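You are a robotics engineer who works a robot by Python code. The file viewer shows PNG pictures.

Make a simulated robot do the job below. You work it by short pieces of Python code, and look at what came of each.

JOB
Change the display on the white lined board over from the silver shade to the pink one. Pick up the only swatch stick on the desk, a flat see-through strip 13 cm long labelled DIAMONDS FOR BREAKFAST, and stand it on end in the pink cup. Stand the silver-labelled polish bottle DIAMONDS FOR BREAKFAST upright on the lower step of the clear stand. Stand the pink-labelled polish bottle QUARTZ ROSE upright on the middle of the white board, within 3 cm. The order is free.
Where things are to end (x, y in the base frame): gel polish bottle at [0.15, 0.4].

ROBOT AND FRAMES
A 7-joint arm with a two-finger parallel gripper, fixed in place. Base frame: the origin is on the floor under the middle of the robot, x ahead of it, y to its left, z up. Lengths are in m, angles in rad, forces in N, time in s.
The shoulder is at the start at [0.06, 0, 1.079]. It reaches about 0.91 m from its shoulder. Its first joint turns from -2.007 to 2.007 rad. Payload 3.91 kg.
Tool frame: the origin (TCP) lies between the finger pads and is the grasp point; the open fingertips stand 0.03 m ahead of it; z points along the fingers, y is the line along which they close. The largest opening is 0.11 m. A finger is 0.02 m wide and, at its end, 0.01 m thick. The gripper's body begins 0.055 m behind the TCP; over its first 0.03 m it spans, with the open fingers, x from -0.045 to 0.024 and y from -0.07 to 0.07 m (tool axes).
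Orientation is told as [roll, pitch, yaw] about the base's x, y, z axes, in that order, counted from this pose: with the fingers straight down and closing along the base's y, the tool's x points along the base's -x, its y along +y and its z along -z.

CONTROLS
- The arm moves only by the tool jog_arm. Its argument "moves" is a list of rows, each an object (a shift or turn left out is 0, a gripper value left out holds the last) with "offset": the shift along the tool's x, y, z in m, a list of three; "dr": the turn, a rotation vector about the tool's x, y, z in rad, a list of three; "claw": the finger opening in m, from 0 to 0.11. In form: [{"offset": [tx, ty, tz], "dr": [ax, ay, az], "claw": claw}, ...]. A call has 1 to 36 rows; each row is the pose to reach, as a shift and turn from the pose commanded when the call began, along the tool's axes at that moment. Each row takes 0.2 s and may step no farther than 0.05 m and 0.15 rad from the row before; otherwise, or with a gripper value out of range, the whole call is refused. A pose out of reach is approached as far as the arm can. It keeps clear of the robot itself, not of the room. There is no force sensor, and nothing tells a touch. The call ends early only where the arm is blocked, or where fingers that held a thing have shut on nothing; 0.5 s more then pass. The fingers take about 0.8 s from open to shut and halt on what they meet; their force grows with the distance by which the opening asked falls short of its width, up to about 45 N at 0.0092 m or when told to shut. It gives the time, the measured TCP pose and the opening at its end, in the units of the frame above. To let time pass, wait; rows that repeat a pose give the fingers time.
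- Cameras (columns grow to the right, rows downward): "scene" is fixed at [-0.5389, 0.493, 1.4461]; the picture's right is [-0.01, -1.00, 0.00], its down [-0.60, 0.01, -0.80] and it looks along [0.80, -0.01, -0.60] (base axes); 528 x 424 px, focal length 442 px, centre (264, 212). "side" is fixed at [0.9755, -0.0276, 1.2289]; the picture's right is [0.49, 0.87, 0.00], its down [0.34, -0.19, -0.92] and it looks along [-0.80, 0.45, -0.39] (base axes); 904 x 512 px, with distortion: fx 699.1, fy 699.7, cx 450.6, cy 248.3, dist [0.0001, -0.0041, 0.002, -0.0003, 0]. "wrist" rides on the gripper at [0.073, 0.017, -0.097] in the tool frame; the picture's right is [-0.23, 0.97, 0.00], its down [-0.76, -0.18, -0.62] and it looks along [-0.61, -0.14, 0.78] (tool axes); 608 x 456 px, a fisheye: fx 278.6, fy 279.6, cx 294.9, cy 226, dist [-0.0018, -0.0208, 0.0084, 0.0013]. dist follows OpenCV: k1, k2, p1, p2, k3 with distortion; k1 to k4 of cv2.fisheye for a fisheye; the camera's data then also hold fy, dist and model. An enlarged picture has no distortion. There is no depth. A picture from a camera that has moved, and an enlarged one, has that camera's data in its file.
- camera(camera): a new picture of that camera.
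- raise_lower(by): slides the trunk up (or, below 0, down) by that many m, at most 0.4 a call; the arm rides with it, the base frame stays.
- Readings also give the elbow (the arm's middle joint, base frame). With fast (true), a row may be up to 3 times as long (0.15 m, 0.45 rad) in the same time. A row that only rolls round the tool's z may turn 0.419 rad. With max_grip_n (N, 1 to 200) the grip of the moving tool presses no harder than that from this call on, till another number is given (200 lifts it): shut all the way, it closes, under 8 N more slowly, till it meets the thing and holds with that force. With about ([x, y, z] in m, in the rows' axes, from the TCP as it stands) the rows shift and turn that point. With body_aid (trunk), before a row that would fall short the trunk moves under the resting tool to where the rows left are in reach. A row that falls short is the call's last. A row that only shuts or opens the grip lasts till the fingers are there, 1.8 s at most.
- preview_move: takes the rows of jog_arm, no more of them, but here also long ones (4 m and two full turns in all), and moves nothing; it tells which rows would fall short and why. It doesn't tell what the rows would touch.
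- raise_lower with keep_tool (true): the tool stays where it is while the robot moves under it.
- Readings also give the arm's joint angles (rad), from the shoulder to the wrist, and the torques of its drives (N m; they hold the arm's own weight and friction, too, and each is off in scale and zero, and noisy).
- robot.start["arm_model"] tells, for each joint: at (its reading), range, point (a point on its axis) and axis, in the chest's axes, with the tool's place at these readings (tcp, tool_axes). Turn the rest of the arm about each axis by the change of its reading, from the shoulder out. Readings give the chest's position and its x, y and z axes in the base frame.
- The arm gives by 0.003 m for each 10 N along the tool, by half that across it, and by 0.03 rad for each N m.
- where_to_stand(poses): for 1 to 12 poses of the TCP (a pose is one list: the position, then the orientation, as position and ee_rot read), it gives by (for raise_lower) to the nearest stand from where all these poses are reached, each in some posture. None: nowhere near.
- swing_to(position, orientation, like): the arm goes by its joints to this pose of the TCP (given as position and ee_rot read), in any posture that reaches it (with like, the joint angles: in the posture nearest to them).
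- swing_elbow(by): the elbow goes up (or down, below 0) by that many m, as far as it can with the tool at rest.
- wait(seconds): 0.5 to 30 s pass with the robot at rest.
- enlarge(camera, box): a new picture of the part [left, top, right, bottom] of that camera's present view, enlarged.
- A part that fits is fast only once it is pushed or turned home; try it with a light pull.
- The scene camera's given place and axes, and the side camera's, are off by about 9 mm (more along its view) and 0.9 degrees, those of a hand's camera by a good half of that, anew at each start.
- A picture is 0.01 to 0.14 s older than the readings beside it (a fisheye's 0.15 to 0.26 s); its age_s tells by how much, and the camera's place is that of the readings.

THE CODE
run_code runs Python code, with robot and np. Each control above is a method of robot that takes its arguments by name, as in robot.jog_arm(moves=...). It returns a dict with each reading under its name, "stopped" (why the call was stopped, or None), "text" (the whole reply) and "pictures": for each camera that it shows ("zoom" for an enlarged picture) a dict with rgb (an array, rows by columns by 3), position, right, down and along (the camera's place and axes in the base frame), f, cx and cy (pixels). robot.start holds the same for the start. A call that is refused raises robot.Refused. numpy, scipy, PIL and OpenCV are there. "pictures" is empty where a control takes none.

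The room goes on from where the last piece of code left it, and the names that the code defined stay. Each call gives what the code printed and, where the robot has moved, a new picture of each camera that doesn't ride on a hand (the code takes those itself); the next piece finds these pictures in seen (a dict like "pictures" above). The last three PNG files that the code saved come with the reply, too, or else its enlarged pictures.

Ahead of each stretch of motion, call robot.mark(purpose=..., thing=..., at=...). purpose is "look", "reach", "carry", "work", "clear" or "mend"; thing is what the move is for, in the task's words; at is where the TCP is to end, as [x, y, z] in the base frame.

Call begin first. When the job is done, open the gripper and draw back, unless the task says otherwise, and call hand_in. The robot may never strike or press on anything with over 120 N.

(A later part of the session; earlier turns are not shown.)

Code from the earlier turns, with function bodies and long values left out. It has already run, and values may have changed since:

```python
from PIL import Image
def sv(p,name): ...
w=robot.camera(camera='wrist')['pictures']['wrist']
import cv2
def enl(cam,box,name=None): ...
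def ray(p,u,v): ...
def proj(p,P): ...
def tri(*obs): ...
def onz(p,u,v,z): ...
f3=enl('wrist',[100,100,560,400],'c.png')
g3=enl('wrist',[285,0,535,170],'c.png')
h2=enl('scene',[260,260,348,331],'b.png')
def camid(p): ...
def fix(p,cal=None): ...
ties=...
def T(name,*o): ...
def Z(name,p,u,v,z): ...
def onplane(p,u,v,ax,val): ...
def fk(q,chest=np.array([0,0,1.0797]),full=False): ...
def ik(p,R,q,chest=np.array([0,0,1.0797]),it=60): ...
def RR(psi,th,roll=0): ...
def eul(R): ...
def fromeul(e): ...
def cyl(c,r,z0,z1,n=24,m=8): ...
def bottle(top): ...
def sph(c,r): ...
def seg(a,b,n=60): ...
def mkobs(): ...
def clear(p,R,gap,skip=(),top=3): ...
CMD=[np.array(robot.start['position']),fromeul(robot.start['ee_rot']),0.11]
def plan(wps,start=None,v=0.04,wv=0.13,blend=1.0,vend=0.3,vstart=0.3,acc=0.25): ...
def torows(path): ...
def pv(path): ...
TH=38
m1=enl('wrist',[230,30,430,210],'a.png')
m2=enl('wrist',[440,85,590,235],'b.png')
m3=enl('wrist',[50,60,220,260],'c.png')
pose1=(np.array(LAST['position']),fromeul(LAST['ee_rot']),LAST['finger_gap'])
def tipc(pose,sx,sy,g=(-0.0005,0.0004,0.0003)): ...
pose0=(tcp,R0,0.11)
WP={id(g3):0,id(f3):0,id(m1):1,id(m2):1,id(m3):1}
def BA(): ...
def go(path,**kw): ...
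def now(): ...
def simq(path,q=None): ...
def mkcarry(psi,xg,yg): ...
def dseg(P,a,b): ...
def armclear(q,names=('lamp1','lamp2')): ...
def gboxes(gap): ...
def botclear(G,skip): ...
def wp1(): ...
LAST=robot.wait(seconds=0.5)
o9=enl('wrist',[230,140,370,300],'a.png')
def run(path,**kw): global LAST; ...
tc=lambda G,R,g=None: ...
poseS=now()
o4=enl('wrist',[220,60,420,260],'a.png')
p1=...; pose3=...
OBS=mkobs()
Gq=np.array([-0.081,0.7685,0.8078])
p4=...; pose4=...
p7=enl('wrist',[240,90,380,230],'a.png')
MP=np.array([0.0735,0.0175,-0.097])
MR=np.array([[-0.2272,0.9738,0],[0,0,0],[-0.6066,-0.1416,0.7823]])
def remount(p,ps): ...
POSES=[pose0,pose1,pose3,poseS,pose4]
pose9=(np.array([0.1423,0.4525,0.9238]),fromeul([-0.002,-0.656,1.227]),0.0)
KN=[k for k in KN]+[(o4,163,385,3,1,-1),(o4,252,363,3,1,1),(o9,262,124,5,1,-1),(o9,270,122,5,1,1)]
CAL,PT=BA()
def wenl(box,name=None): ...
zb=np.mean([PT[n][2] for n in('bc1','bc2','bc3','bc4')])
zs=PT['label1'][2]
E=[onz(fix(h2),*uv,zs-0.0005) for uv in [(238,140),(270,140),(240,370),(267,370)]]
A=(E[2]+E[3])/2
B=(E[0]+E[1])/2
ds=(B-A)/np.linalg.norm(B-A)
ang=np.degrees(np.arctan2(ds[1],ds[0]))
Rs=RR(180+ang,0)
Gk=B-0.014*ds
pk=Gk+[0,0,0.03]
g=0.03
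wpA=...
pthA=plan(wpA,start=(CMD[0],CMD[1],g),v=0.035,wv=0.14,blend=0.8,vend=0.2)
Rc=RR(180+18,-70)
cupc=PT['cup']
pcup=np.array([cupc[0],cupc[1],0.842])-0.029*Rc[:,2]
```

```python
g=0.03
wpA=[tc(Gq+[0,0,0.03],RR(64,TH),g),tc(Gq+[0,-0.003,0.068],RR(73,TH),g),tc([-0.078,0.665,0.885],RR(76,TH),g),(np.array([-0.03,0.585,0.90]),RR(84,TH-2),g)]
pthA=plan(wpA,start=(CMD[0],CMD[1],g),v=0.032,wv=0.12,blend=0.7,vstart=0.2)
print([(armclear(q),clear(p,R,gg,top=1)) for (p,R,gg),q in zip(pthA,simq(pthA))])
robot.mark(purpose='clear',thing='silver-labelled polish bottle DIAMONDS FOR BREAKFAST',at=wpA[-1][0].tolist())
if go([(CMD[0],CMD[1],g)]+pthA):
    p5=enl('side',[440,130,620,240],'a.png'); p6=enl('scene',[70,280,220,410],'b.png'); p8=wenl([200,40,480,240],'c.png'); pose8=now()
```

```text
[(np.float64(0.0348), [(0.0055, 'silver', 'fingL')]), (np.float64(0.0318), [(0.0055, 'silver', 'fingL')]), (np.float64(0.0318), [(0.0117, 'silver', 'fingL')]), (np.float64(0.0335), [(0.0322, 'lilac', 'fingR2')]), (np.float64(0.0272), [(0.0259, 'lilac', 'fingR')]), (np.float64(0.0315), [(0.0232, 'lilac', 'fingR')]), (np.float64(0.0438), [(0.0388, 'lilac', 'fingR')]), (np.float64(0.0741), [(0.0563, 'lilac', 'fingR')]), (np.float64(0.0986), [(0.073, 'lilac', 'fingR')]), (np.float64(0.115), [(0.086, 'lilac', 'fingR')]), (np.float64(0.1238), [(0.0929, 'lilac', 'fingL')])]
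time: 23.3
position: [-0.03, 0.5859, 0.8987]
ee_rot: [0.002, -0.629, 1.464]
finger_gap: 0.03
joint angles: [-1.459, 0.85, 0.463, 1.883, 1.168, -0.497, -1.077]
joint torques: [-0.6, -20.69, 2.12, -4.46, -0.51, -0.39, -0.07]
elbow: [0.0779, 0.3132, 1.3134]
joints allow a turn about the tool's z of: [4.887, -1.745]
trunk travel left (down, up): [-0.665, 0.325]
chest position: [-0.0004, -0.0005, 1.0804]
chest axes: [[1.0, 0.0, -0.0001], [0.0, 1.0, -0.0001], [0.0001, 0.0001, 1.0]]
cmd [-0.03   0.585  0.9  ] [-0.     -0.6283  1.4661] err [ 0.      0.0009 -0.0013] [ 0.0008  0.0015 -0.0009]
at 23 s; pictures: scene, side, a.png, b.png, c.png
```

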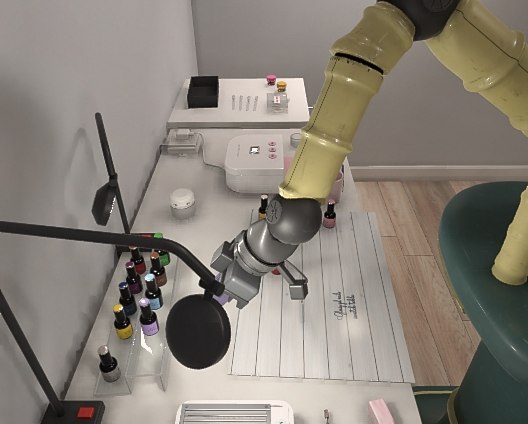

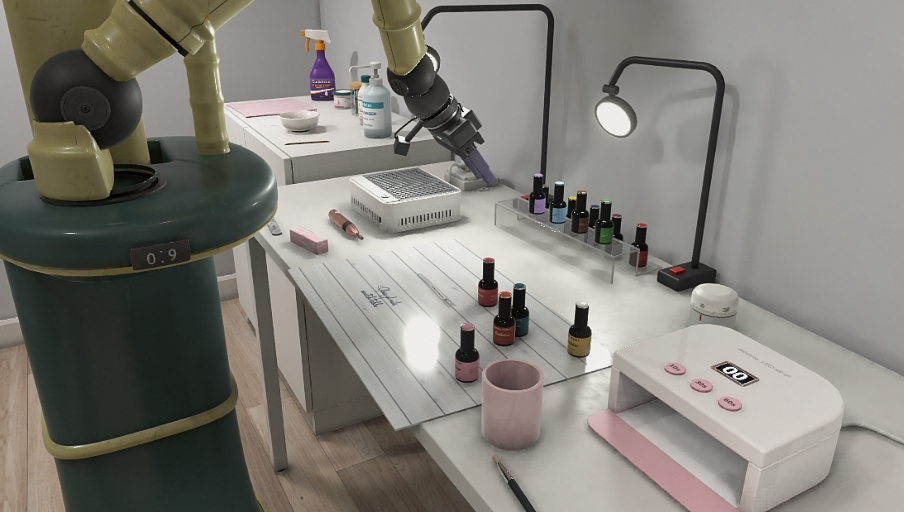

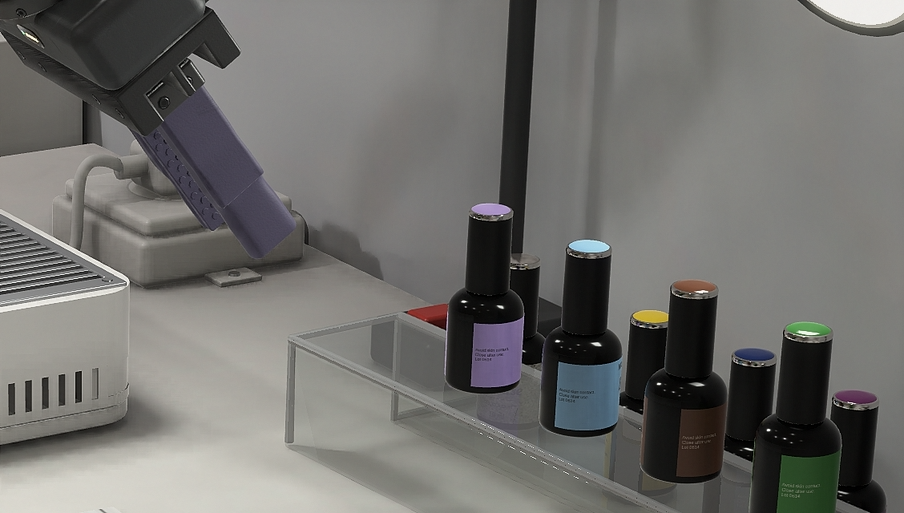

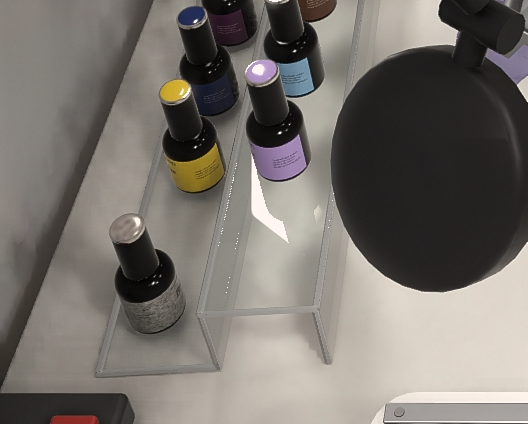

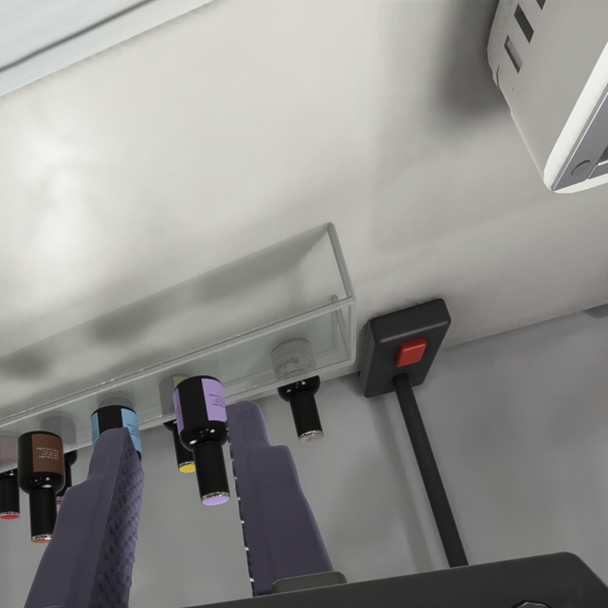

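```python
ch=np.array(LAST['chest position']); qa=np.array(LAST['joint angles'])
pa=pk+[0,0,0.07]
qb,e=ik(pa,Rs,[-1.25,0.8,0.3,2.1,-0.6,0.45,-1.2],ch); print(qb,e)
for t in np.linspace(0,1,11):
    q=qa+t*(qb-qa); p,R=fk(q,ch); print(round(t,1),p,R[:,2],armclear(q),clear(p,R,0.03,top=1))
for psic in (5,15):
    Rc=RR(180+psic,-70); pcup=np.array([cupc[0],cupc[1],0.842])-0.029*Rc[:,2]
    pp=plan([(pk+[0,0,.06],Rs,0),(pk+[0.04,-0.01,.15],RR(180,-20),0),(pcup+[0,0,.1],Rc,0),(pcup,Rc,0)],start=(pk,Rs,0))
    Q=simq(pp,ik(pk,Rs,qb,ch)[0]); print(psic); print(Q[::2].round(2),Q[-1].round(2),clear(pcup,Rc,0.03))
```

```text
[-1.2098  0.7902  0.2885  2.0314 -0.5522  0.3952 -1.1456] 2.6939697088011754e-08
0.0 [-0.0315  0.5846  0.8995] [ 0.0592  0.5851 -0.8088] 0.123 [(0.0935, 'lilac', 'fingL')]
0.1 [-0.0311  0.587   0.8996] [-0.0224  0.5991 -0.8004] 0.1338 [(0.0884, 'lilac', 'fingR')]
0.2 [-0.0297  0.5836  0.8974] [-0.0983  0.5877 -0.8031] 0.1446 [(0.0876, 'lilac', 'fingR')]
0.3 [-0.026   0.5748  0.8931] [-0.1629  0.5532 -0.817 ] 0.1572 [(0.0928, 'lilac', 'fingR')]
0.4 [-0.019   0.5612  0.8869] [-0.2109  0.4986 -0.8408] 0.1719 [(0.1041, 'lilac', 'fingR')]
0.5 [-0.0078  0.5437  0.8792] [-0.238   0.4279 -0.8719] 0.1889 [(0.1182, 'lilac', 'fingR')]
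0.6 [0.0081 0.5232 0.8709] [-0.2409  0.3456 -0.9069] 0.2082 [(0.1128, 'coral', 'cam')]
0.7 [0.0291 0.5007 0.8628] [-0.218   0.2566 -0.9416] 0.2297 [(0.104, 'coral', 'cam')]
0.8 [0.0552 0.4773 0.8557] [-0.169   0.166  -0.9715] 0.2421 [(0.0982, 'coral', 'fingR2')]
0.9 [0.0861 0.4539 0.8506] [-0.0954  0.0788 -0.9923] 0.2546 [(0.0686, 'coral', 'fingR')]
1.0 [0.1213 0.4317 0.8483] [-0.  0. -1.] 0.2664 [(0.0406, 'coral', 'fingR')]
5
[[-1.28  0.92  0.2   2.   -0.61  0.27 -1.09  0.  ]
 [-1.25  0.79  0.24  2.04 -0.59  0.38 -1.11  0.  ]
 [-1.42  0.63  0.08  2.07 -0.7   0.53 -1.02  0.  ]
 [-1.58  0.6  -0.19  2.15 -0.99  0.52 -0.82  0.  ]
 [-1.73  0.69 -0.5   2.23 -1.45  0.45 -0.43  0.  ]
 [-1.68  0.81 -0.61  2.28 -1.97  0.59  0.05  0.  ]
 [-1.55  1.   -0.58  2.25 -2.19  0.81  0.31  0.  ]
 [-1.52  1.14 -0.52  2.19 -2.18  0.86  0.39  0.  ]] [-1.51  1.17 -0.51  2.18 -2.17  0.87  0.4   0.  ] [(0.0091, 'pink', 'box'), (0.0107, 'cup', 'fingL'), (0.0647, 'ember', 'body')]
15
[[-1.28  0.92  0.2   2.   -0.61  0.27 -1.09  0.  ]
 [-1.25  0.79  0.24  2.04 -0.59  0.38 -1.11  0.  ]
 [-1.43  0.63  0.07  2.07 -0.7   0.53 -1.02  0.  ]
 [-1.6   0.59 -0.21  2.17 -1.04  0.48 -0.8   0.  ]
 [-1.77  0.69 -0.56  2.29 -1.74  0.39 -0.2   0.  ]
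 [-1.58  0.76 -0.52  2.36 -2.28  0.7   0.21  0.  ]
 [-1.43  0.96 -0.5   2.35 -2.48  1.01  0.4   0.  ]
 [-1.4   1.12 -0.45  2.29 -2.45  1.07  0.47  0.  ]] [-1.4   1.15 -0.44  2.27 -2.44  1.09  0.48  0.  ] [(0.0106, 'cup', 'fingR'), (0.0171, 'pink', 'box'), (0.0808, 'ember', 'body')]
at 23 s; pictures: none, as the robot has not moved
```

```python
pa=pk+[0,0,0.055]; qb,e=ik(pa,Rs,qb,ch)
robot.mark(purpose='reach',thing='swatch stick DIAMONDS FOR BREAKFAST',at=pk.tolist())
try:
    LAST=robot.swing_to(position=pa.tolist(),orientation=eul(Rs).tolist(),like=qb.tolist()); print(LAST['text'])
    CMD[:]=[pa,Rs,0.03]; print(pa,eul(Rs))
    pose10=now()
    s1=wenl([190,0,430,220],'a.png'); s2=enl('side',[380,225,540,335],'b.png'); s3=enl('scene',[260,240,360,331],'c.png')
    print(proj(fix(s1),[Gk,PT['label0'],PT['label1'],PT['stick0']]))
except robot.Refused as e: print(e)
```

```text
time: 26.7
position: [0.1215, 0.431, 0.8334]
ee_rot: [-0.001, -0.001, 3.078]
finger_gap: 0.03
joint angles: [-1.234, 0.82, 0.257, 2.03, -0.552, 0.356, -1.145]
joint torques: [-0.49, -19.62, 0.93, -2.81, -0.22, -0.1, 0.02]
elbow: [0.1543, 0.295, 1.3196]
trunk travel left (down, up): [-0.665, 0.325]
chest position: [-0.0005, -0.0005, 1.0797]
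chest axes: [[1.0, 0.0, 0.0], [0.0, 1.0, -0.0001], [0.0, 0.0001, 1.0]]
[0.1213 0.4317 0.8333] [0.     0.     3.0784]
[[255.9346 458.0622]
 [276.1033 551.959 ]
 [251.2555 430.9931]
 [298.0003 630.1236]]
at 27 s; pictures: scene, side, a.png, b.png, c.png
```

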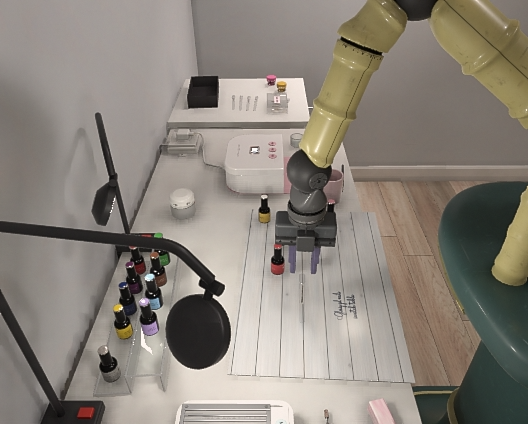

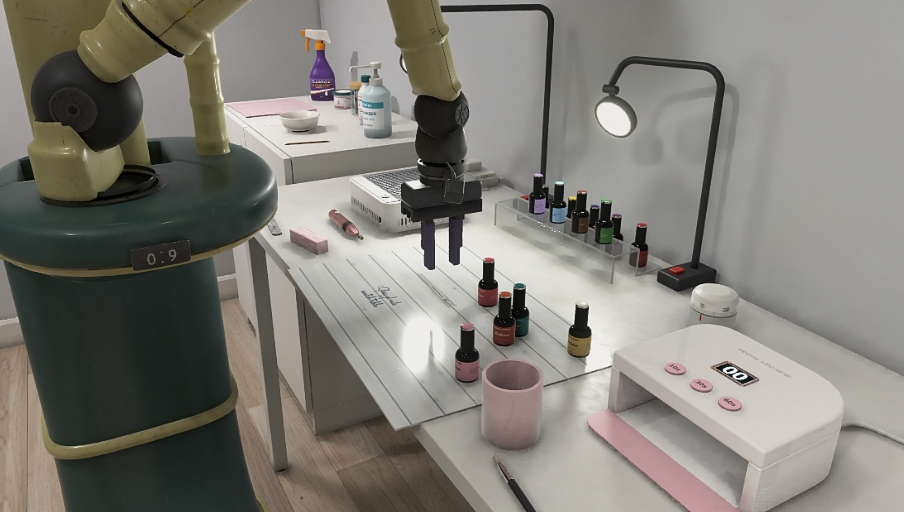

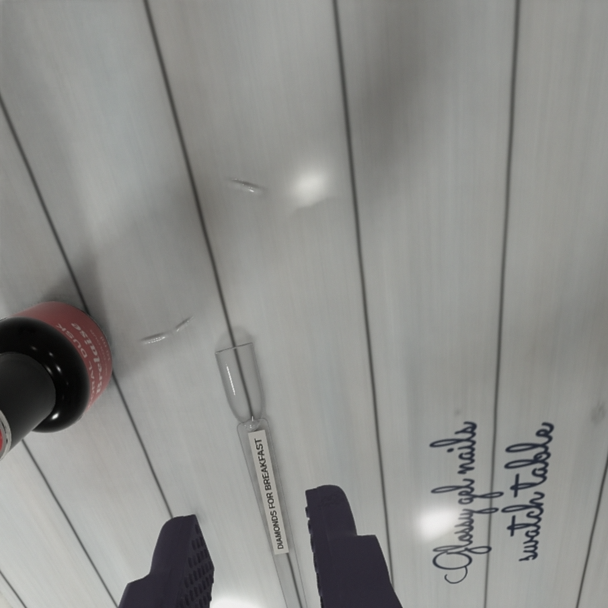

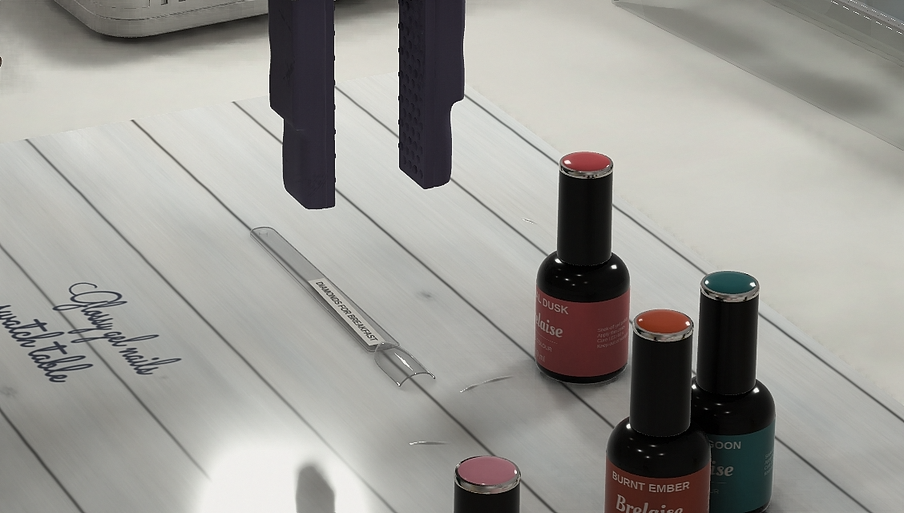

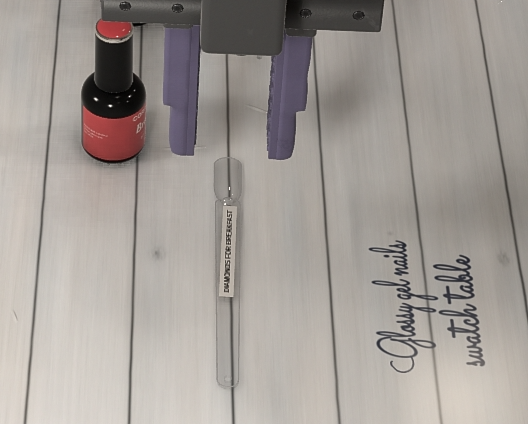

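```python
s4=wenl([255,55,335,150],'a.png'); s5=enl('side',[425,280,475,315],'b.png')
POSES.append(pose10); WP[id(s1)]=6; WP[id(s4)]=6
ties['label0'].append((s1,281.5,554)); ties['label1']=[(s2,375.5,344),(s3,231,205.5),(m2,157,310),(s1,257,431)]
KN+=[(s2,335,207,6,1,1),(s2,424,189,6,1,-1),(s2,400,168,6,-1,-1),(s3,194,155,6,-1,-1),(s3,268,159,6,-1,1),(s1,195,515,6,1,-1),(s1,306,490,6,1,1)]
CAL,PT=BA()
zb=np.mean([PT[n][2] for n in('bc1','bc2','bc3','bc4')]); zs=PT['label1'][2]
for uv in [(238,140),(270,140),(240,370),(267,370)]: print(onz(fix(h2),*uv,zs-0.0005))
for uv in [(238,428),(270,424),(284,606),(305,604),(217,351),(252,343)]: print(onz(fix(s1),*uv,zs-0.0005))
```

```text
cup 0 [2.1667 1.5937]
cup 2 [-0.2354  4.8287]
cup 2 [4.7493 1.6625]
bc3 0 [1.6838 3.3273]
k 0 1 [ 2.2984 -2.253 ]
k 1 1 [2.175  1.7027]
k 5 2 [-3.1517  0.4303]
k 5 2 [ 2.9331 -0.5547]
[[-0.0068  0.0026  0.0219  0.0043 -0.0194 -0.003 ]
 [-0.0007 -0.0018 -0.0057  0.004  -0.0073 -0.0047]
 [ 0.0009  0.0011  0.0033  0.0002 -0.0069 -0.0024]] [-0.0007 -0.      0.0002] 
 [[ 0.0008 -0.0005 -0.0004  0.001  -0.0038 -0.0003]
 [-0.0017  0.0006  0.0005 -0.0033 -0.0002  0.0005]
 [ 0.0002 -0.0017 -0.0014 -0.0006  0.0001 -0.0009]
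 [ 0.0001  0.      0.0004  0.0003  0.0002 -0.0002]
 [-0.0002  0.0003  0.0017  0.0004  0.0003  0.0006]
 [-0.      0.      0.     -0.      0.     -0.    ]
 [ 0.0001  0.0006 -0.0005  0.0008 -0.0004 -0.0003]]
silver [0.2083 0.433  0.8216] [0.0005 0.0005 0.0007]
pink [0.3343 0.3517 0.8218] [0.0006 0.0005 0.0007]
coral [0.1749 0.4816 0.8217] [0.0004 0.0005 0.0007]
ember [0.2831 0.4402 0.8216] [0.0005 0.0005 0.0007]
teal [0.2708 0.4712 0.8218] [0.0005 0.0005 0.0007]
topcoat [0.3552 0.5113 0.8219] [0.0006 0.0006 0.0007]
lilac [-0.0213  0.7092  0.869 ] [0.0006 0.0007 0.0008]
ltblue [0.0374 0.7126 0.869 ] [0.0007 0.0008 0.0008]
brown [0.0949 0.7165 0.8688] [0.0007 0.0007 0.0008]
yellow [0.0057 0.7707 0.8231] [0.0006 0.0007 0.0009]
navy [0.0624 0.7764 0.8228] [0.0008 0.0008 0.0009]
purple [0.119  0.7778 0.823 ] [0.0008 0.0008 0.0009]
cup [0.4512 0.3384 0.8215] [0.0009 0.0007 0.0008]
b10 [0.5355 0.4898 0.8316] [0.0007 0.0006 0.0008]
b30 [0.5718 0.4898 0.8315] [0.0007 0.0007 0.0009]
b60 [0.6082 0.4897 0.8314] [0.0008 0.0007 0.0009]
disp [0.5718 0.5403 0.8296] [0.0008 0.0007 0.0009]
st_top1 [-0.1095  0.6744  0.7955] [0.0005 0.0006 0.0008]
st_foot1 [-0.1101  0.6756  0.7481] [0.0006 0.0007 0.0008]
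st_top2 [-0.1131  0.7318  0.7961] [0.0005 0.0007 0.0009]
bc1 [-0.095   0.2546  0.7493] [0.0011 0.0011 0.001 ]
bc2 [0.3879 0.228  0.749 ] [0.0013 0.001  0.0009]
bc3 [-0.0819  0.5711  0.7487] [0.0008 0.0009 0.0009]
bc4 [0.4034 0.5482 0.7487] [0.0009 0.0008 0.0009]
brush_tip [0.4796 0.2991 0.7521] [0.0011 0.0009 0.0013]
brush_end [0.6206 0.279  0.7526] [0.0016 0.0009 0.0014]
desk_corner [0.8687 0.261  0.7482] [0.0023 0.001  0.001 ]
stick0 [0.031  0.4366 0.7504] [0.0005 0.0005 0.0008]
label0 [0.0791 0.4344 0.7517] [0.0005 0.0005 0.0008]
label1 [0.1326 0.4287 0.7517] [0.0004 0.0005 0.0008]
low_outer [-0.1172  0.7921  0.7501] [0.0006 0.001  0.0012]
st_foot2 [-0.1136  0.7314  0.7473] [0.0005 0.0007 0.0009]
[0.1349 0.4357 0.7512]
[0.1349 0.4244 0.7512]
[0.033  0.4408 0.7512]
[0.033  0.4321 0.7512]
[0.1352 0.4345 0.7512]
[0.1332 0.4229 0.7512]
[0.0494 0.44   0.7512]
[0.0478 0.4302 0.7512]
[0.1614 0.4331 0.7512]
[0.1603 0.4213 0.7512]
at 27 s; pictures: a.png, b.png
```

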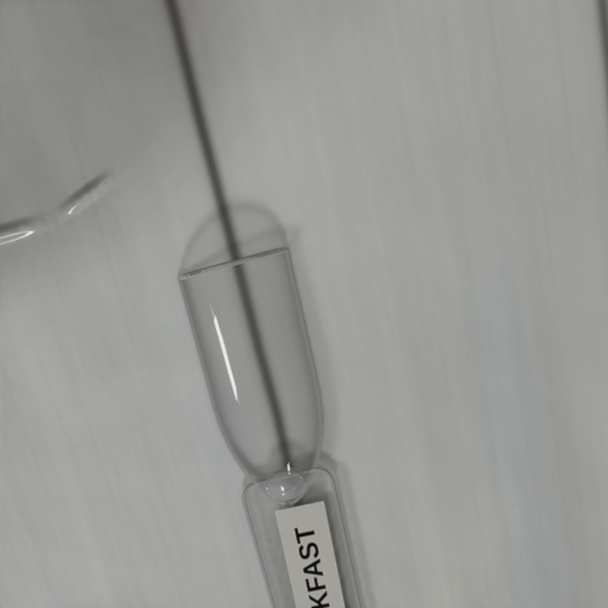

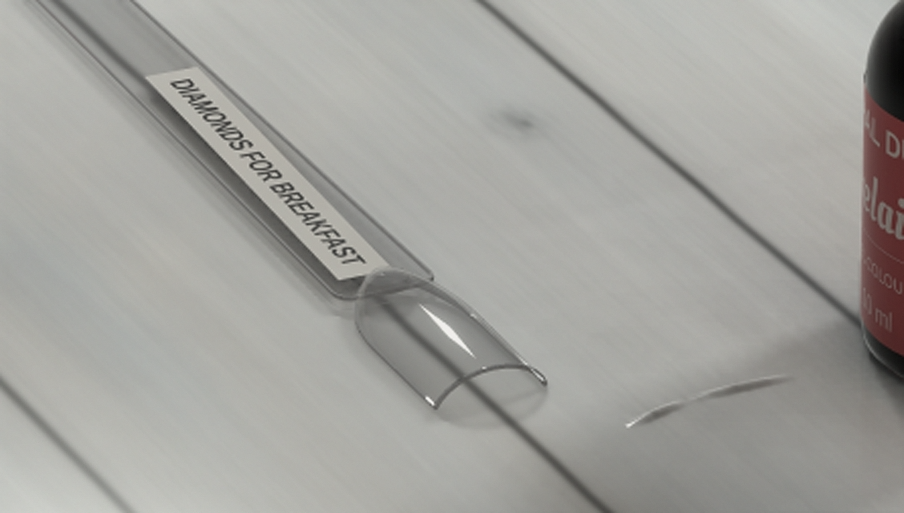

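```python
Rs=RR(180-3.9,0); pk=np.array([0.1212,0.4304,0.7788])
robot.mark(purpose='reach',thing='swatch stick DIAMONDS FOR BREAKFAST',at=pk.tolist())
pth=plan([(pk,Rs,0.024)],v=0.018,vend=0.1,acc=0.25); print(len(pth),clear(pk,Rs,0.024))
if go(pth):
    pose11=now()
    s6=wenl([235,95,365,235],'a.png'); s7=enl('side',[405,265,485,320],'b.png'); s8=enl('scene',[275,260,335,310],'c.png')
```

```text
7 [(0.0246, 'coral', 'rail'), (0.071, 'ember', 'cam'), (0.0727, 'teal', 'cam')]
time: 28.3
position: [0.1218, 0.4294, 0.7803]
ee_rot: [-0.001, -0.002, 3.077]
finger_gap: 0.0239
joint angles: [-1.297, 0.939, 0.171, 2.005, -0.593, 0.244, -1.1]
joint torques: [-0.45, -17.96, 0.38, -2.21, -0.29, -0.07, 0.01]
elbow: [0.1432, 0.3238, 1.2801]
joints allow a turn about the tool's z of: [4.712, -2.443]
trunk travel left (down, up): [-0.665, 0.325]
chest position: [-0.0005, -0.0007, 1.0798]
chest axes: [[1.0, 0.0, 0.0], [0.0, 1.0, 0.0001], [0.0, -0.0001, 1.0]]
cmd [0.1212 0.4304 0.7788] [0.     0.     3.0735] err [ 0.0006 -0.001   0.0015] [0.0011 0.0019 0.0035]
at 28 s; pictures: scene, side, a.png, b.png, c.png
```

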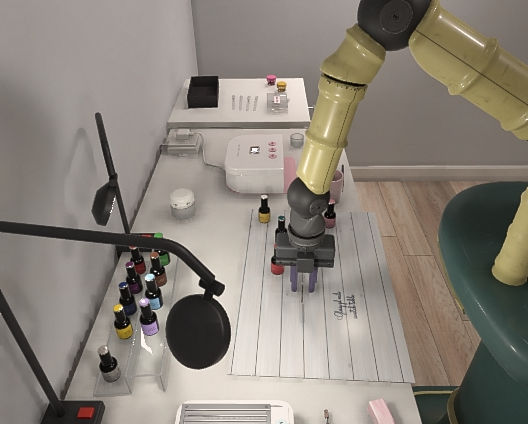

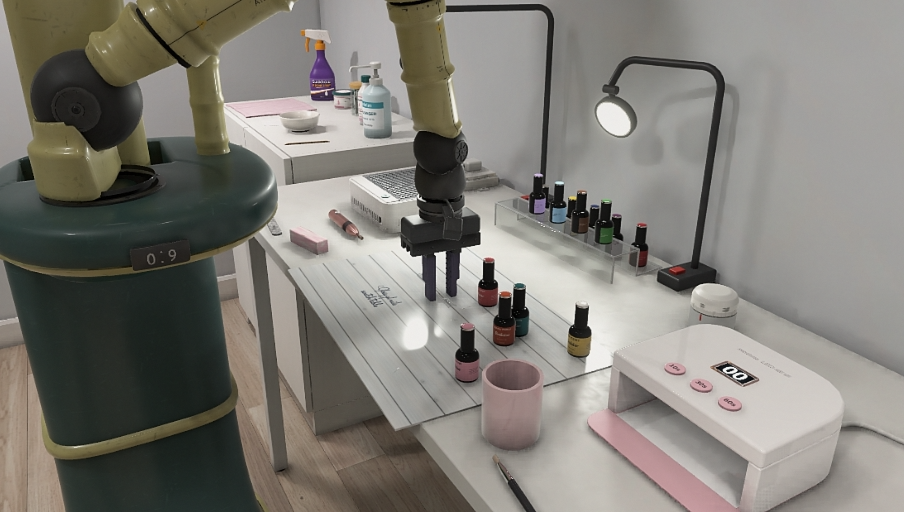

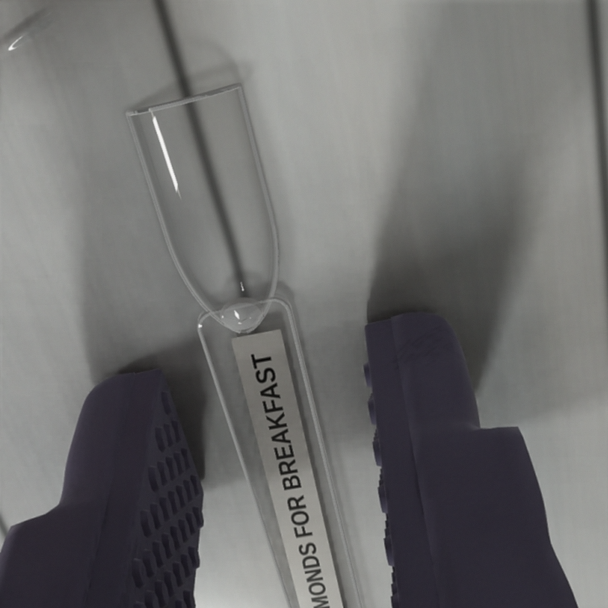

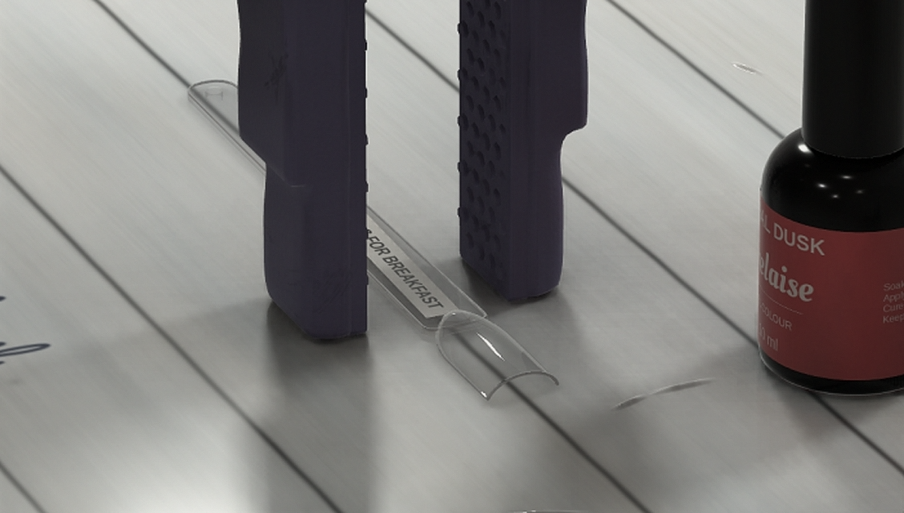

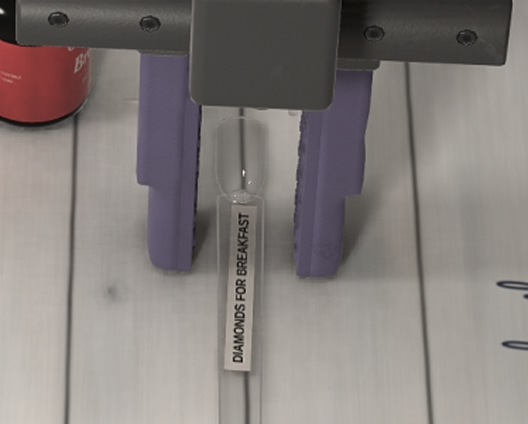

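```python
pk2=pk+[0,0.0005,0.0005]
run([(pk2,Rs,0.02),(pk2,Rs,0.0)],max_grip_n=25)
poseK=now(); s9=wenl([235,95,365,235],'a.png')
Rc=RR(180+15,-70); pcup=np.array([PT['cup'][0],PT['cup'][1],0.842])-0.029*Rc[:,2]
robot.mark(purpose='carry',thing='swatch stick DIAMONDS FOR BREAKFAST',at=pcup.tolist())
if 0.007<LAST['finger_gap']<0.014:
    run([(pk2+[0,0,h],Rs,0.0) for h in (0.003,0.009,0.018)])
    s10=wenl([235,95,365,235],'b.png'); s11=enl('side',[395,250,495,320],'c.png')
```

```text
time: 29.7
position: [0.1205, 0.432, 0.7808]
ee_rot: [0.0, 0.001, 3.073]
finger_gap: 0.0098
joint angles: [-1.299, 0.939, 0.171, 2.002, -0.592, 0.248, -1.094]
joint torques: [0.29, -18.26, 0.68, -2.06, -0.31, -0.1, -0.09]
elbow: [0.1416, 0.3228, 1.278]
joints allow a turn about the tool's z of: [4.712, -2.443]
trunk travel left (down, up): [-0.665, 0.325]
chest position: [-0.0005, -0.0007, 1.0797]
chest axes: [[1.0, 0.0, 0.0], [0.0, 1.0, 0.0001], [0.0, -0.0001, 1.0]]
cmd [0.1212 0.4309 0.7793] [0.     0.     3.0735] err [-0.0007  0.0011  0.0015] [-0.0001 -0.001  -0.0005]
time: 30.7
position: [0.123, 0.4315, 0.7983]
ee_rot: [0.0, 0.001, 3.073]
finger_gap: 0.0098
joint angles: [-1.278, 0.901, 0.195, 2.016, -0.585, 0.279, -1.105]
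joint torques: [0.35, -19.91, 1.04, -2.18, -0.35, 0.0, -0.06]
elbow: [0.1476, 0.3168, 1.2913]
joints allow a turn about the tool's z of: [4.538, -2.443]
trunk travel left (down, up): [-0.665, 0.325]
chest position: [-0.0004, -0.0004, 1.0796]
chest axes: [[1.0, 0.0, -0.0001], [0.0, 1.0, -0.0002], [0.0001, 0.0002, 1.0]]
cmd [0.1212 0.4309 0.7973] [0.     0.     3.0735] err [0.0018 0.0006 0.001 ] [-0.0001 -0.001  -0.0005]
at 31 s; pictures: scene, side, a.png, b.png, c.png
```

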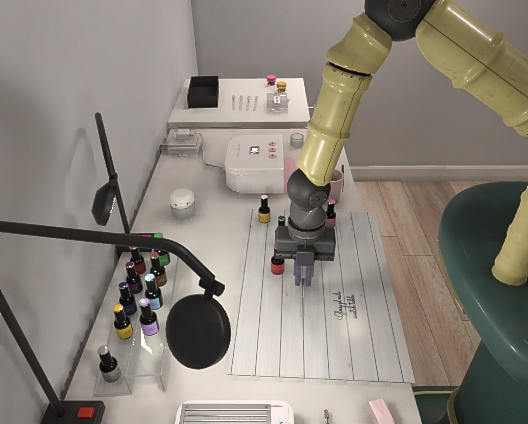

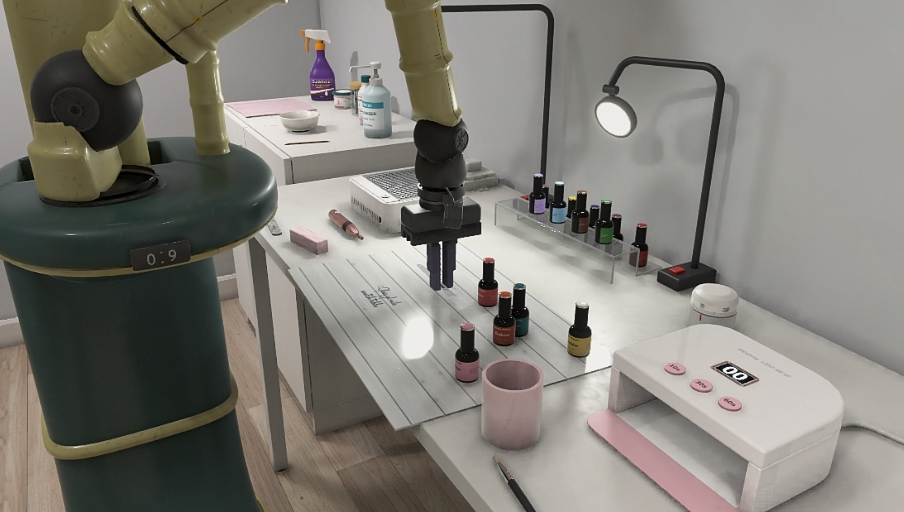

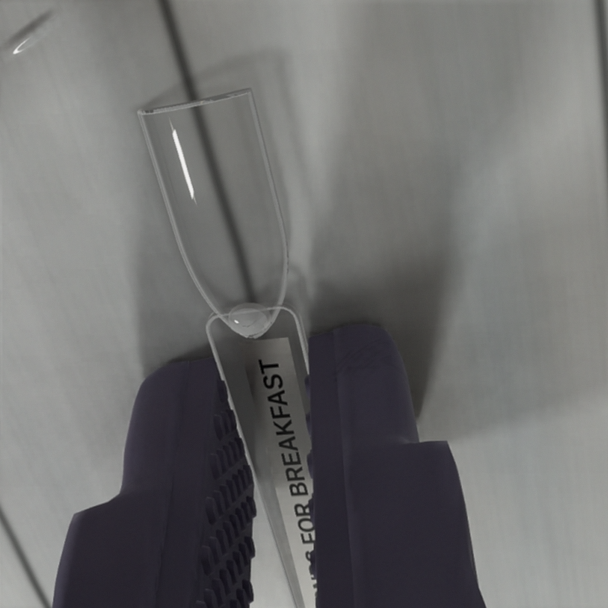

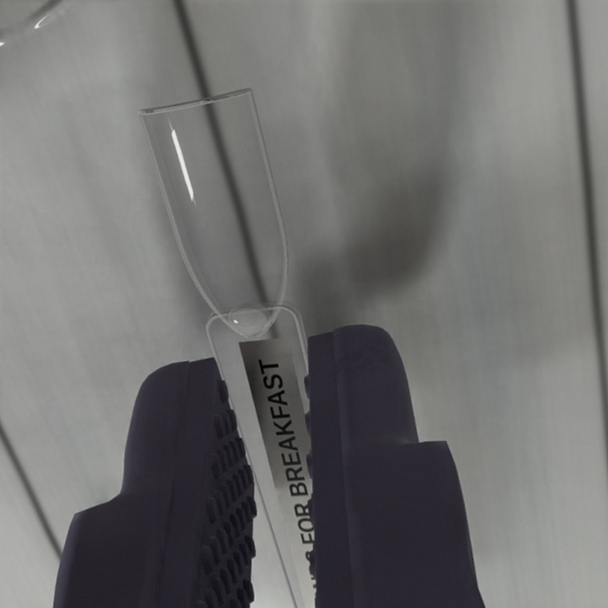

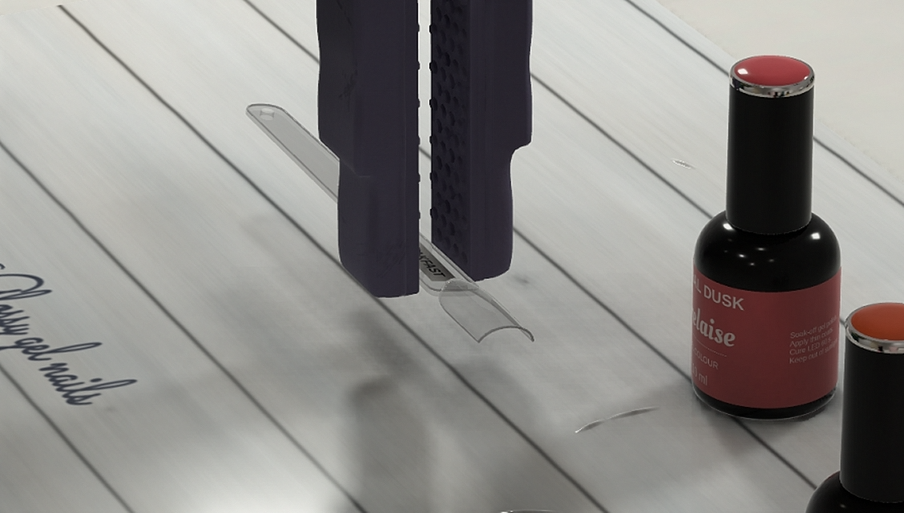

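```python
Image.fromarray(g3['rgb'][170:320,0:150]).resize((750,750),Image.BICUBIC).save('a.png')
c1=enl('side',[470,350,560,455],'b.png')
cc=PT['cup']
def circ(c,r,z,n=72): 
    a=np.linspace(0,2*np.pi,n); return np.c_[c[0]+r*np.cos(a),c[1]+r*np.sin(a),np.full(n,z)]
im=np.array(Image.fromarray(g3['rgb'][170:320,0:150]).resize((750,750),Image.BICUBIC))
for r,z,col in((.033,cc[2],(0,255,0)),(.029,cc[2],(0,255,0)),(.029,.752,(255,255,0)),(.029,.762,(0,255,255))):
    for u,v in proj(fix(g3),circ(cc,r,z)): cv2.circle(im,(int((u+.5)*5),int((v-170+.5)*5)),1,col,-1)
Image.fromarray(im).save('a.png')
im=c1['rgb'].copy()
for r,z,col in((.033,cc[2],(0,255,0)),(.029,cc[2],(0,255,0)),(.033,.748,(255,255,0))):
    for u,v in proj(fix(c1),circ(cc,r,z)): cv2.circle(im,(int(u+.5),int(v+.5)),1,col,-1)
Image.fromarray(im).save('b.png')
FOOT=np.array([-0.090,0,0.029])
def stickpts(p,R): return p+np.linspace(FOOT,[0.041,0,0.029],30)@R.T
def stclear(p,R):
    S=stickpts(p,R); return min((round(float(np.linalg.norm(S[:,None]-P[None],axis=2).min()),4),n) for n,P in OBS.items() if n!='wall'),round(S[:,2].min(),3)
psic=15; lean=18; Rc=RR(180+psic,-(90-lean)); u=np.array([np.cos(np.radians(psic)),np.sin(np.radians(psic)),0])
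zf=0.754
foot=np.array([cc[0],cc[1],zf])+u*(0.0265-(cc[2]-zf)*np.tan(np.radians(lean))); pcup=foot-Rc@FOOT; print(foot,pcup)
pB=plan([(pk+[0,0,.085],Rs,0),(pk+[0.04,-0.02,.145],RR(180,-14),0),(np.array([0.31,0.355,0.965]),RR(190,-50),0),(pcup+[0,0,.105],Rc,0),(pcup+[0,0,.08],Rc,0)],v=0.032,wv=0.11,blend=0.8,vstart=0.25,vend=0.2)
pC=plan([(pcup,Rc,0)],start=pB[-1],v=0.02,vend=0.12)
pv(pB+pC)
for (p,R,g),q in zip(pB+pC,simq(pB+pC)): print(q.round(2),clear(p,R,0.01,top=1),stclear(p,R))
```

```text
[0.4556 0.3396 0.754 ] [0.4558 0.3397 0.8486]
every row is in reach
[-1.27  0.88  0.21  2.02 -0.58  0.3  -1.11  0.  ] [(0.0389, 'coral', 'fingR2')] ((0.0408, 'coral'), np.float64(0.776))
[-1.25  0.85  0.24  2.03 -0.57  0.33 -1.12  0.  ] [(0.0408, 'coral', 'fingR')] ((0.0413, 'coral'), np.float64(0.792))
[-1.22  0.8   0.27  2.04 -0.55  0.38 -1.14  0.  ] [(0.0463, 'coral', 'fingR2')] ((0.048, 'coral'), np.float64(0.815))
[-1.22  0.72  0.28  2.05 -0.55  0.44 -1.15  0.  ] [(0.0489, 'coral', 'fingR')] ((0.0553, 'coral'), np.float64(0.841))
[-1.28  0.65  0.21  2.08 -0.6   0.48 -1.12  0.  ] [(0.0633, 'coral', 'fingR')] ((0.0758, 'coral'), np.float64(0.857))
[-1.34  0.58  0.13  2.11 -0.68  0.52 -1.09  0.  ] [(0.0827, 'coral', 'fingR')] ((0.0945, 'coral'), np.float64(0.871))
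[-1.41  0.56  0.02  2.15 -0.8   0.5  -1.01  0.  ] [(0.0947, 'coral', 'fingR')] ((0.1008, 'coral'), np.float64(0.873))
[-1.49  0.54 -0.1   2.19 -0.96  0.48 -0.91  0.  ] [(0.1065, 'ember', 'fingR')] ((0.1032, 'coral'), np.float64(0.872))
[-1.58  0.55 -0.23  2.24 -1.14  0.45 -0.77  0.  ] [(0.1044, 'ember', 'fingR')] ((0.1074, 'coral'), np.float64(0.872))
[-1.66  0.56 -0.36  2.28 -1.37  0.44 -0.59  0.  ] [(0.1078, 'ember', 'fingR')] ((0.1058, 'ember'), np.float64(0.873))
[-1.7   0.58 -0.46  2.32 -1.63  0.45 -0.37  0.  ] [(0.1103, 'pink', 'fingL')] ((0.0989, 'pink'), np.float64(0.875))
[-1.68  0.61 -0.49  2.36 -1.88  0.53 -0.17  0.  ] [(0.1143, 'pink', 'fingL')] ((0.0752, 'pink'), np.float64(0.876))
[-1.62  0.65 -0.48  2.37 -2.08  0.62 -0.01  0.  ] [(0.1161, 'pink', 'fingR')] ((0.0525, 'pink'), np.float64(0.872))
[-1.54  0.7  -0.48  2.37 -2.24  0.72  0.1   0.  ] [(0.1169, 'cup', 'fingL')] ((0.0468, 'pink'), np.float64(0.868))
[-1.47  0.76 -0.48  2.35 -2.36  0.82  0.19  0.  ] [(0.1139, 'cup', 'fingL')] ((0.0519, 'cup'), np.float64(0.864))
[-1.4   0.82 -0.48  2.33 -2.45  0.91  0.25  0.  ] [(0.113, 'pink', 'box')] ((0.0394, 'cup'), np.float64(0.861))
[-1.36  0.88 -0.49  2.3  -2.5   0.98  0.29  0.  ] [(0.1072, 'pink', 'box')] ((0.0416, 'cup'), np.float64(0.853))
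[-1.34  0.92 -0.48  2.29 -2.5   1.01  0.32  0.  ] [(0.0932, 'cup', 'box')] ((0.0319, 'cup'), np.float64(0.84))
[-1.34  0.94 -0.47  2.28 -2.5   1.02  0.33  0.  ] [(0.0872, 'cup', 'box')] ((0.0283, 'cup'), np.float64(0.834))
[-1.34  0.95 -0.47  2.28 -2.5   1.03  0.34  0.  ] [(0.0824, 'cup', 'box')] ((0.0265, 'cup'), np.float64(0.829))
[-1.33  0.98 -0.46  2.27 -2.5   1.04  0.35  0.  ] [(0.0734, 'cup', 'fingR')] ((0.0236, 'cup'), np.float64(0.819))
[-1.33  1.02 -0.45  2.25 -2.49  1.06  0.37  0.  ] [(0.0596, 'cup', 'fingL')] ((0.0193, 'cup'), np.float64(0.805))
[-1.32  1.07 -0.43  2.23 -2.48  1.08  0.39  0.  ] [(0.0423, 'cup', 'fingL')] ((0.014, 'cup'), np.float64(0.788))
[-1.31  1.11 -0.42  2.21 -2.47  1.1   0.4   0.  ] [(0.0273, 'cup', 'fingL')] ((0.0093, 'cup'), np.float64(0.773))
[-1.31  1.14 -0.42  2.2  -2.47  1.11  0.41  0.  ] [(0.0166, 'cup', 'fingL')] ((0.006, 'cup'), np.float64(0.762))
[-1.31  1.15 -0.41  2.19 -2.46  1.11  0.41  0.  ] [(0.0102, 'cup', 'fingR')] ((0.0045, 'cup'), np.float64(0.756))
[-1.31  1.16 -0.41  2.19 -2.46  1.11  0.42  0.  ] [(0.0081, 'cup', 'fingL')] ((0.0034, 'cup'), np.float64(0.754))
at 31 s; pictures: scene, side, a.png, b.png
```

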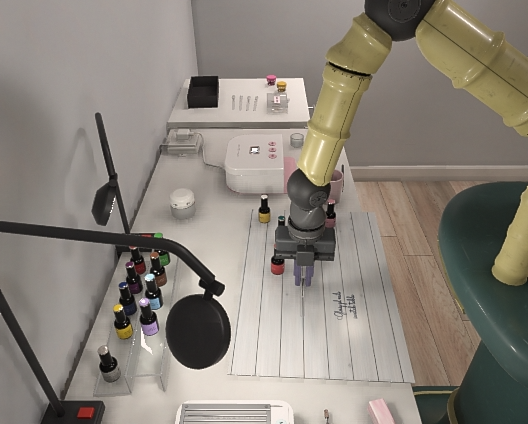

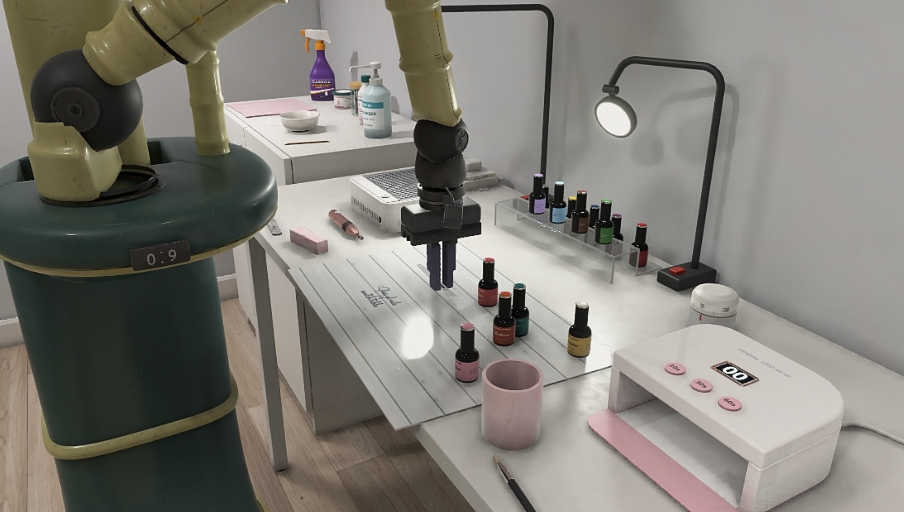

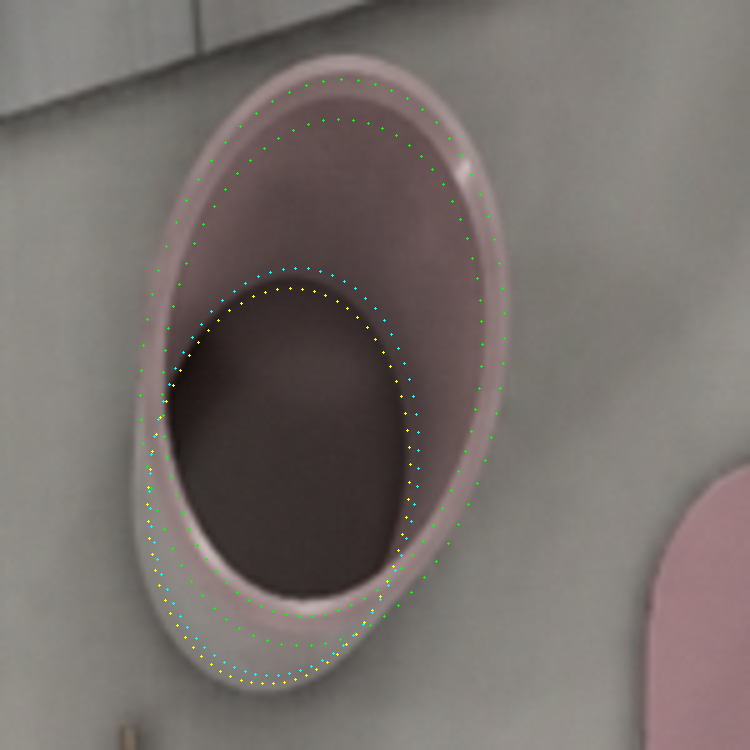

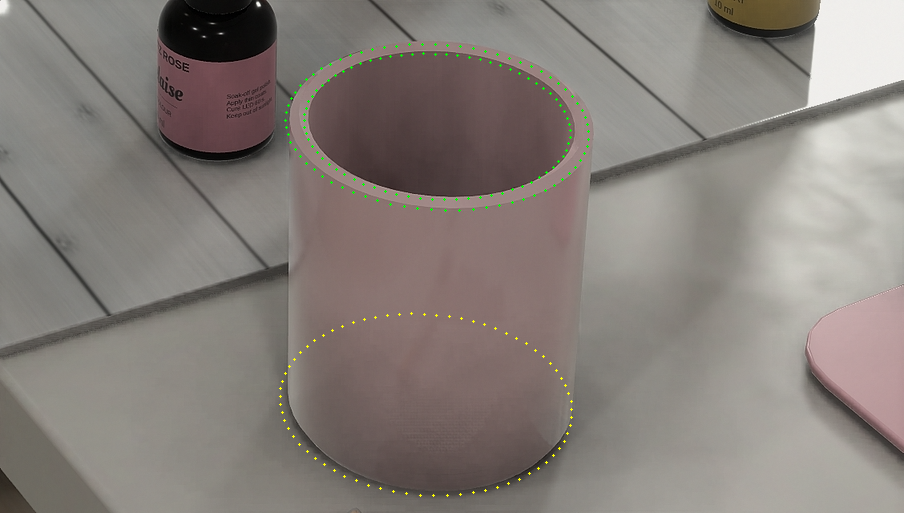

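```python
robot.mark(purpose='carry',thing='swatch stick DIAMONDS FOR BREAKFAST',at=pcup.tolist())
if go(pB):
    pose12=now()
    t1=enl('side',[440,230,600,440],'a.png'); t2=enl('scene',[290,115,380,215],'b.png'); t3=wenl([200,90,400,300],'c.png')
    S=stickpts(*pose12[:2])[[0,-1]]; print(S,[proj(fix(t),S).round(1).tolist() for t in(t1,t2,t3)])
```

```text
time: 34.9
position: [0.4549, 0.338, 0.9292]
ee_rot: [0.009, 1.252, -2.875]
finger_gap: 0.0098
joint angles: [-1.272, 0.909, -0.391, 2.286, -2.484, 1.061, 0.26]
joint torques: [-0.24, -18.0, -2.89, -1.8, 0.09, 1.08, -0.01]
elbow: [0.1731, 0.3098, 1.2925]
joints allow a turn about the tool's z of: [4.014, -4.014]
trunk travel left (down, up): [-0.665, 0.325]
chest position: [-0.0003, -0.0003, 1.0797]
chest axes: [[1.0, 0.0, -0.0001], [0.0, 1.0, -0.0002], [0.0001, 0.0002, 1.0]]
cmd [0.4558 0.3397 0.9286] [-0.      1.2566 -2.8798] err [-0.0009 -0.0017  0.0006] [-0.0039  0.0037 -0.0038]
[[0.4543 0.3376 0.8346]
 [0.4939 0.3484 0.959 ]] [[[435.3, 333.2], [526.6, 99.2]], [[251.4, 234.0], [242.6, 16.0]], [[361.5, 578.6], [228.0, 87.0]]]
at 35 s; pictures: scene, side, a.png, b.png, c.png
```

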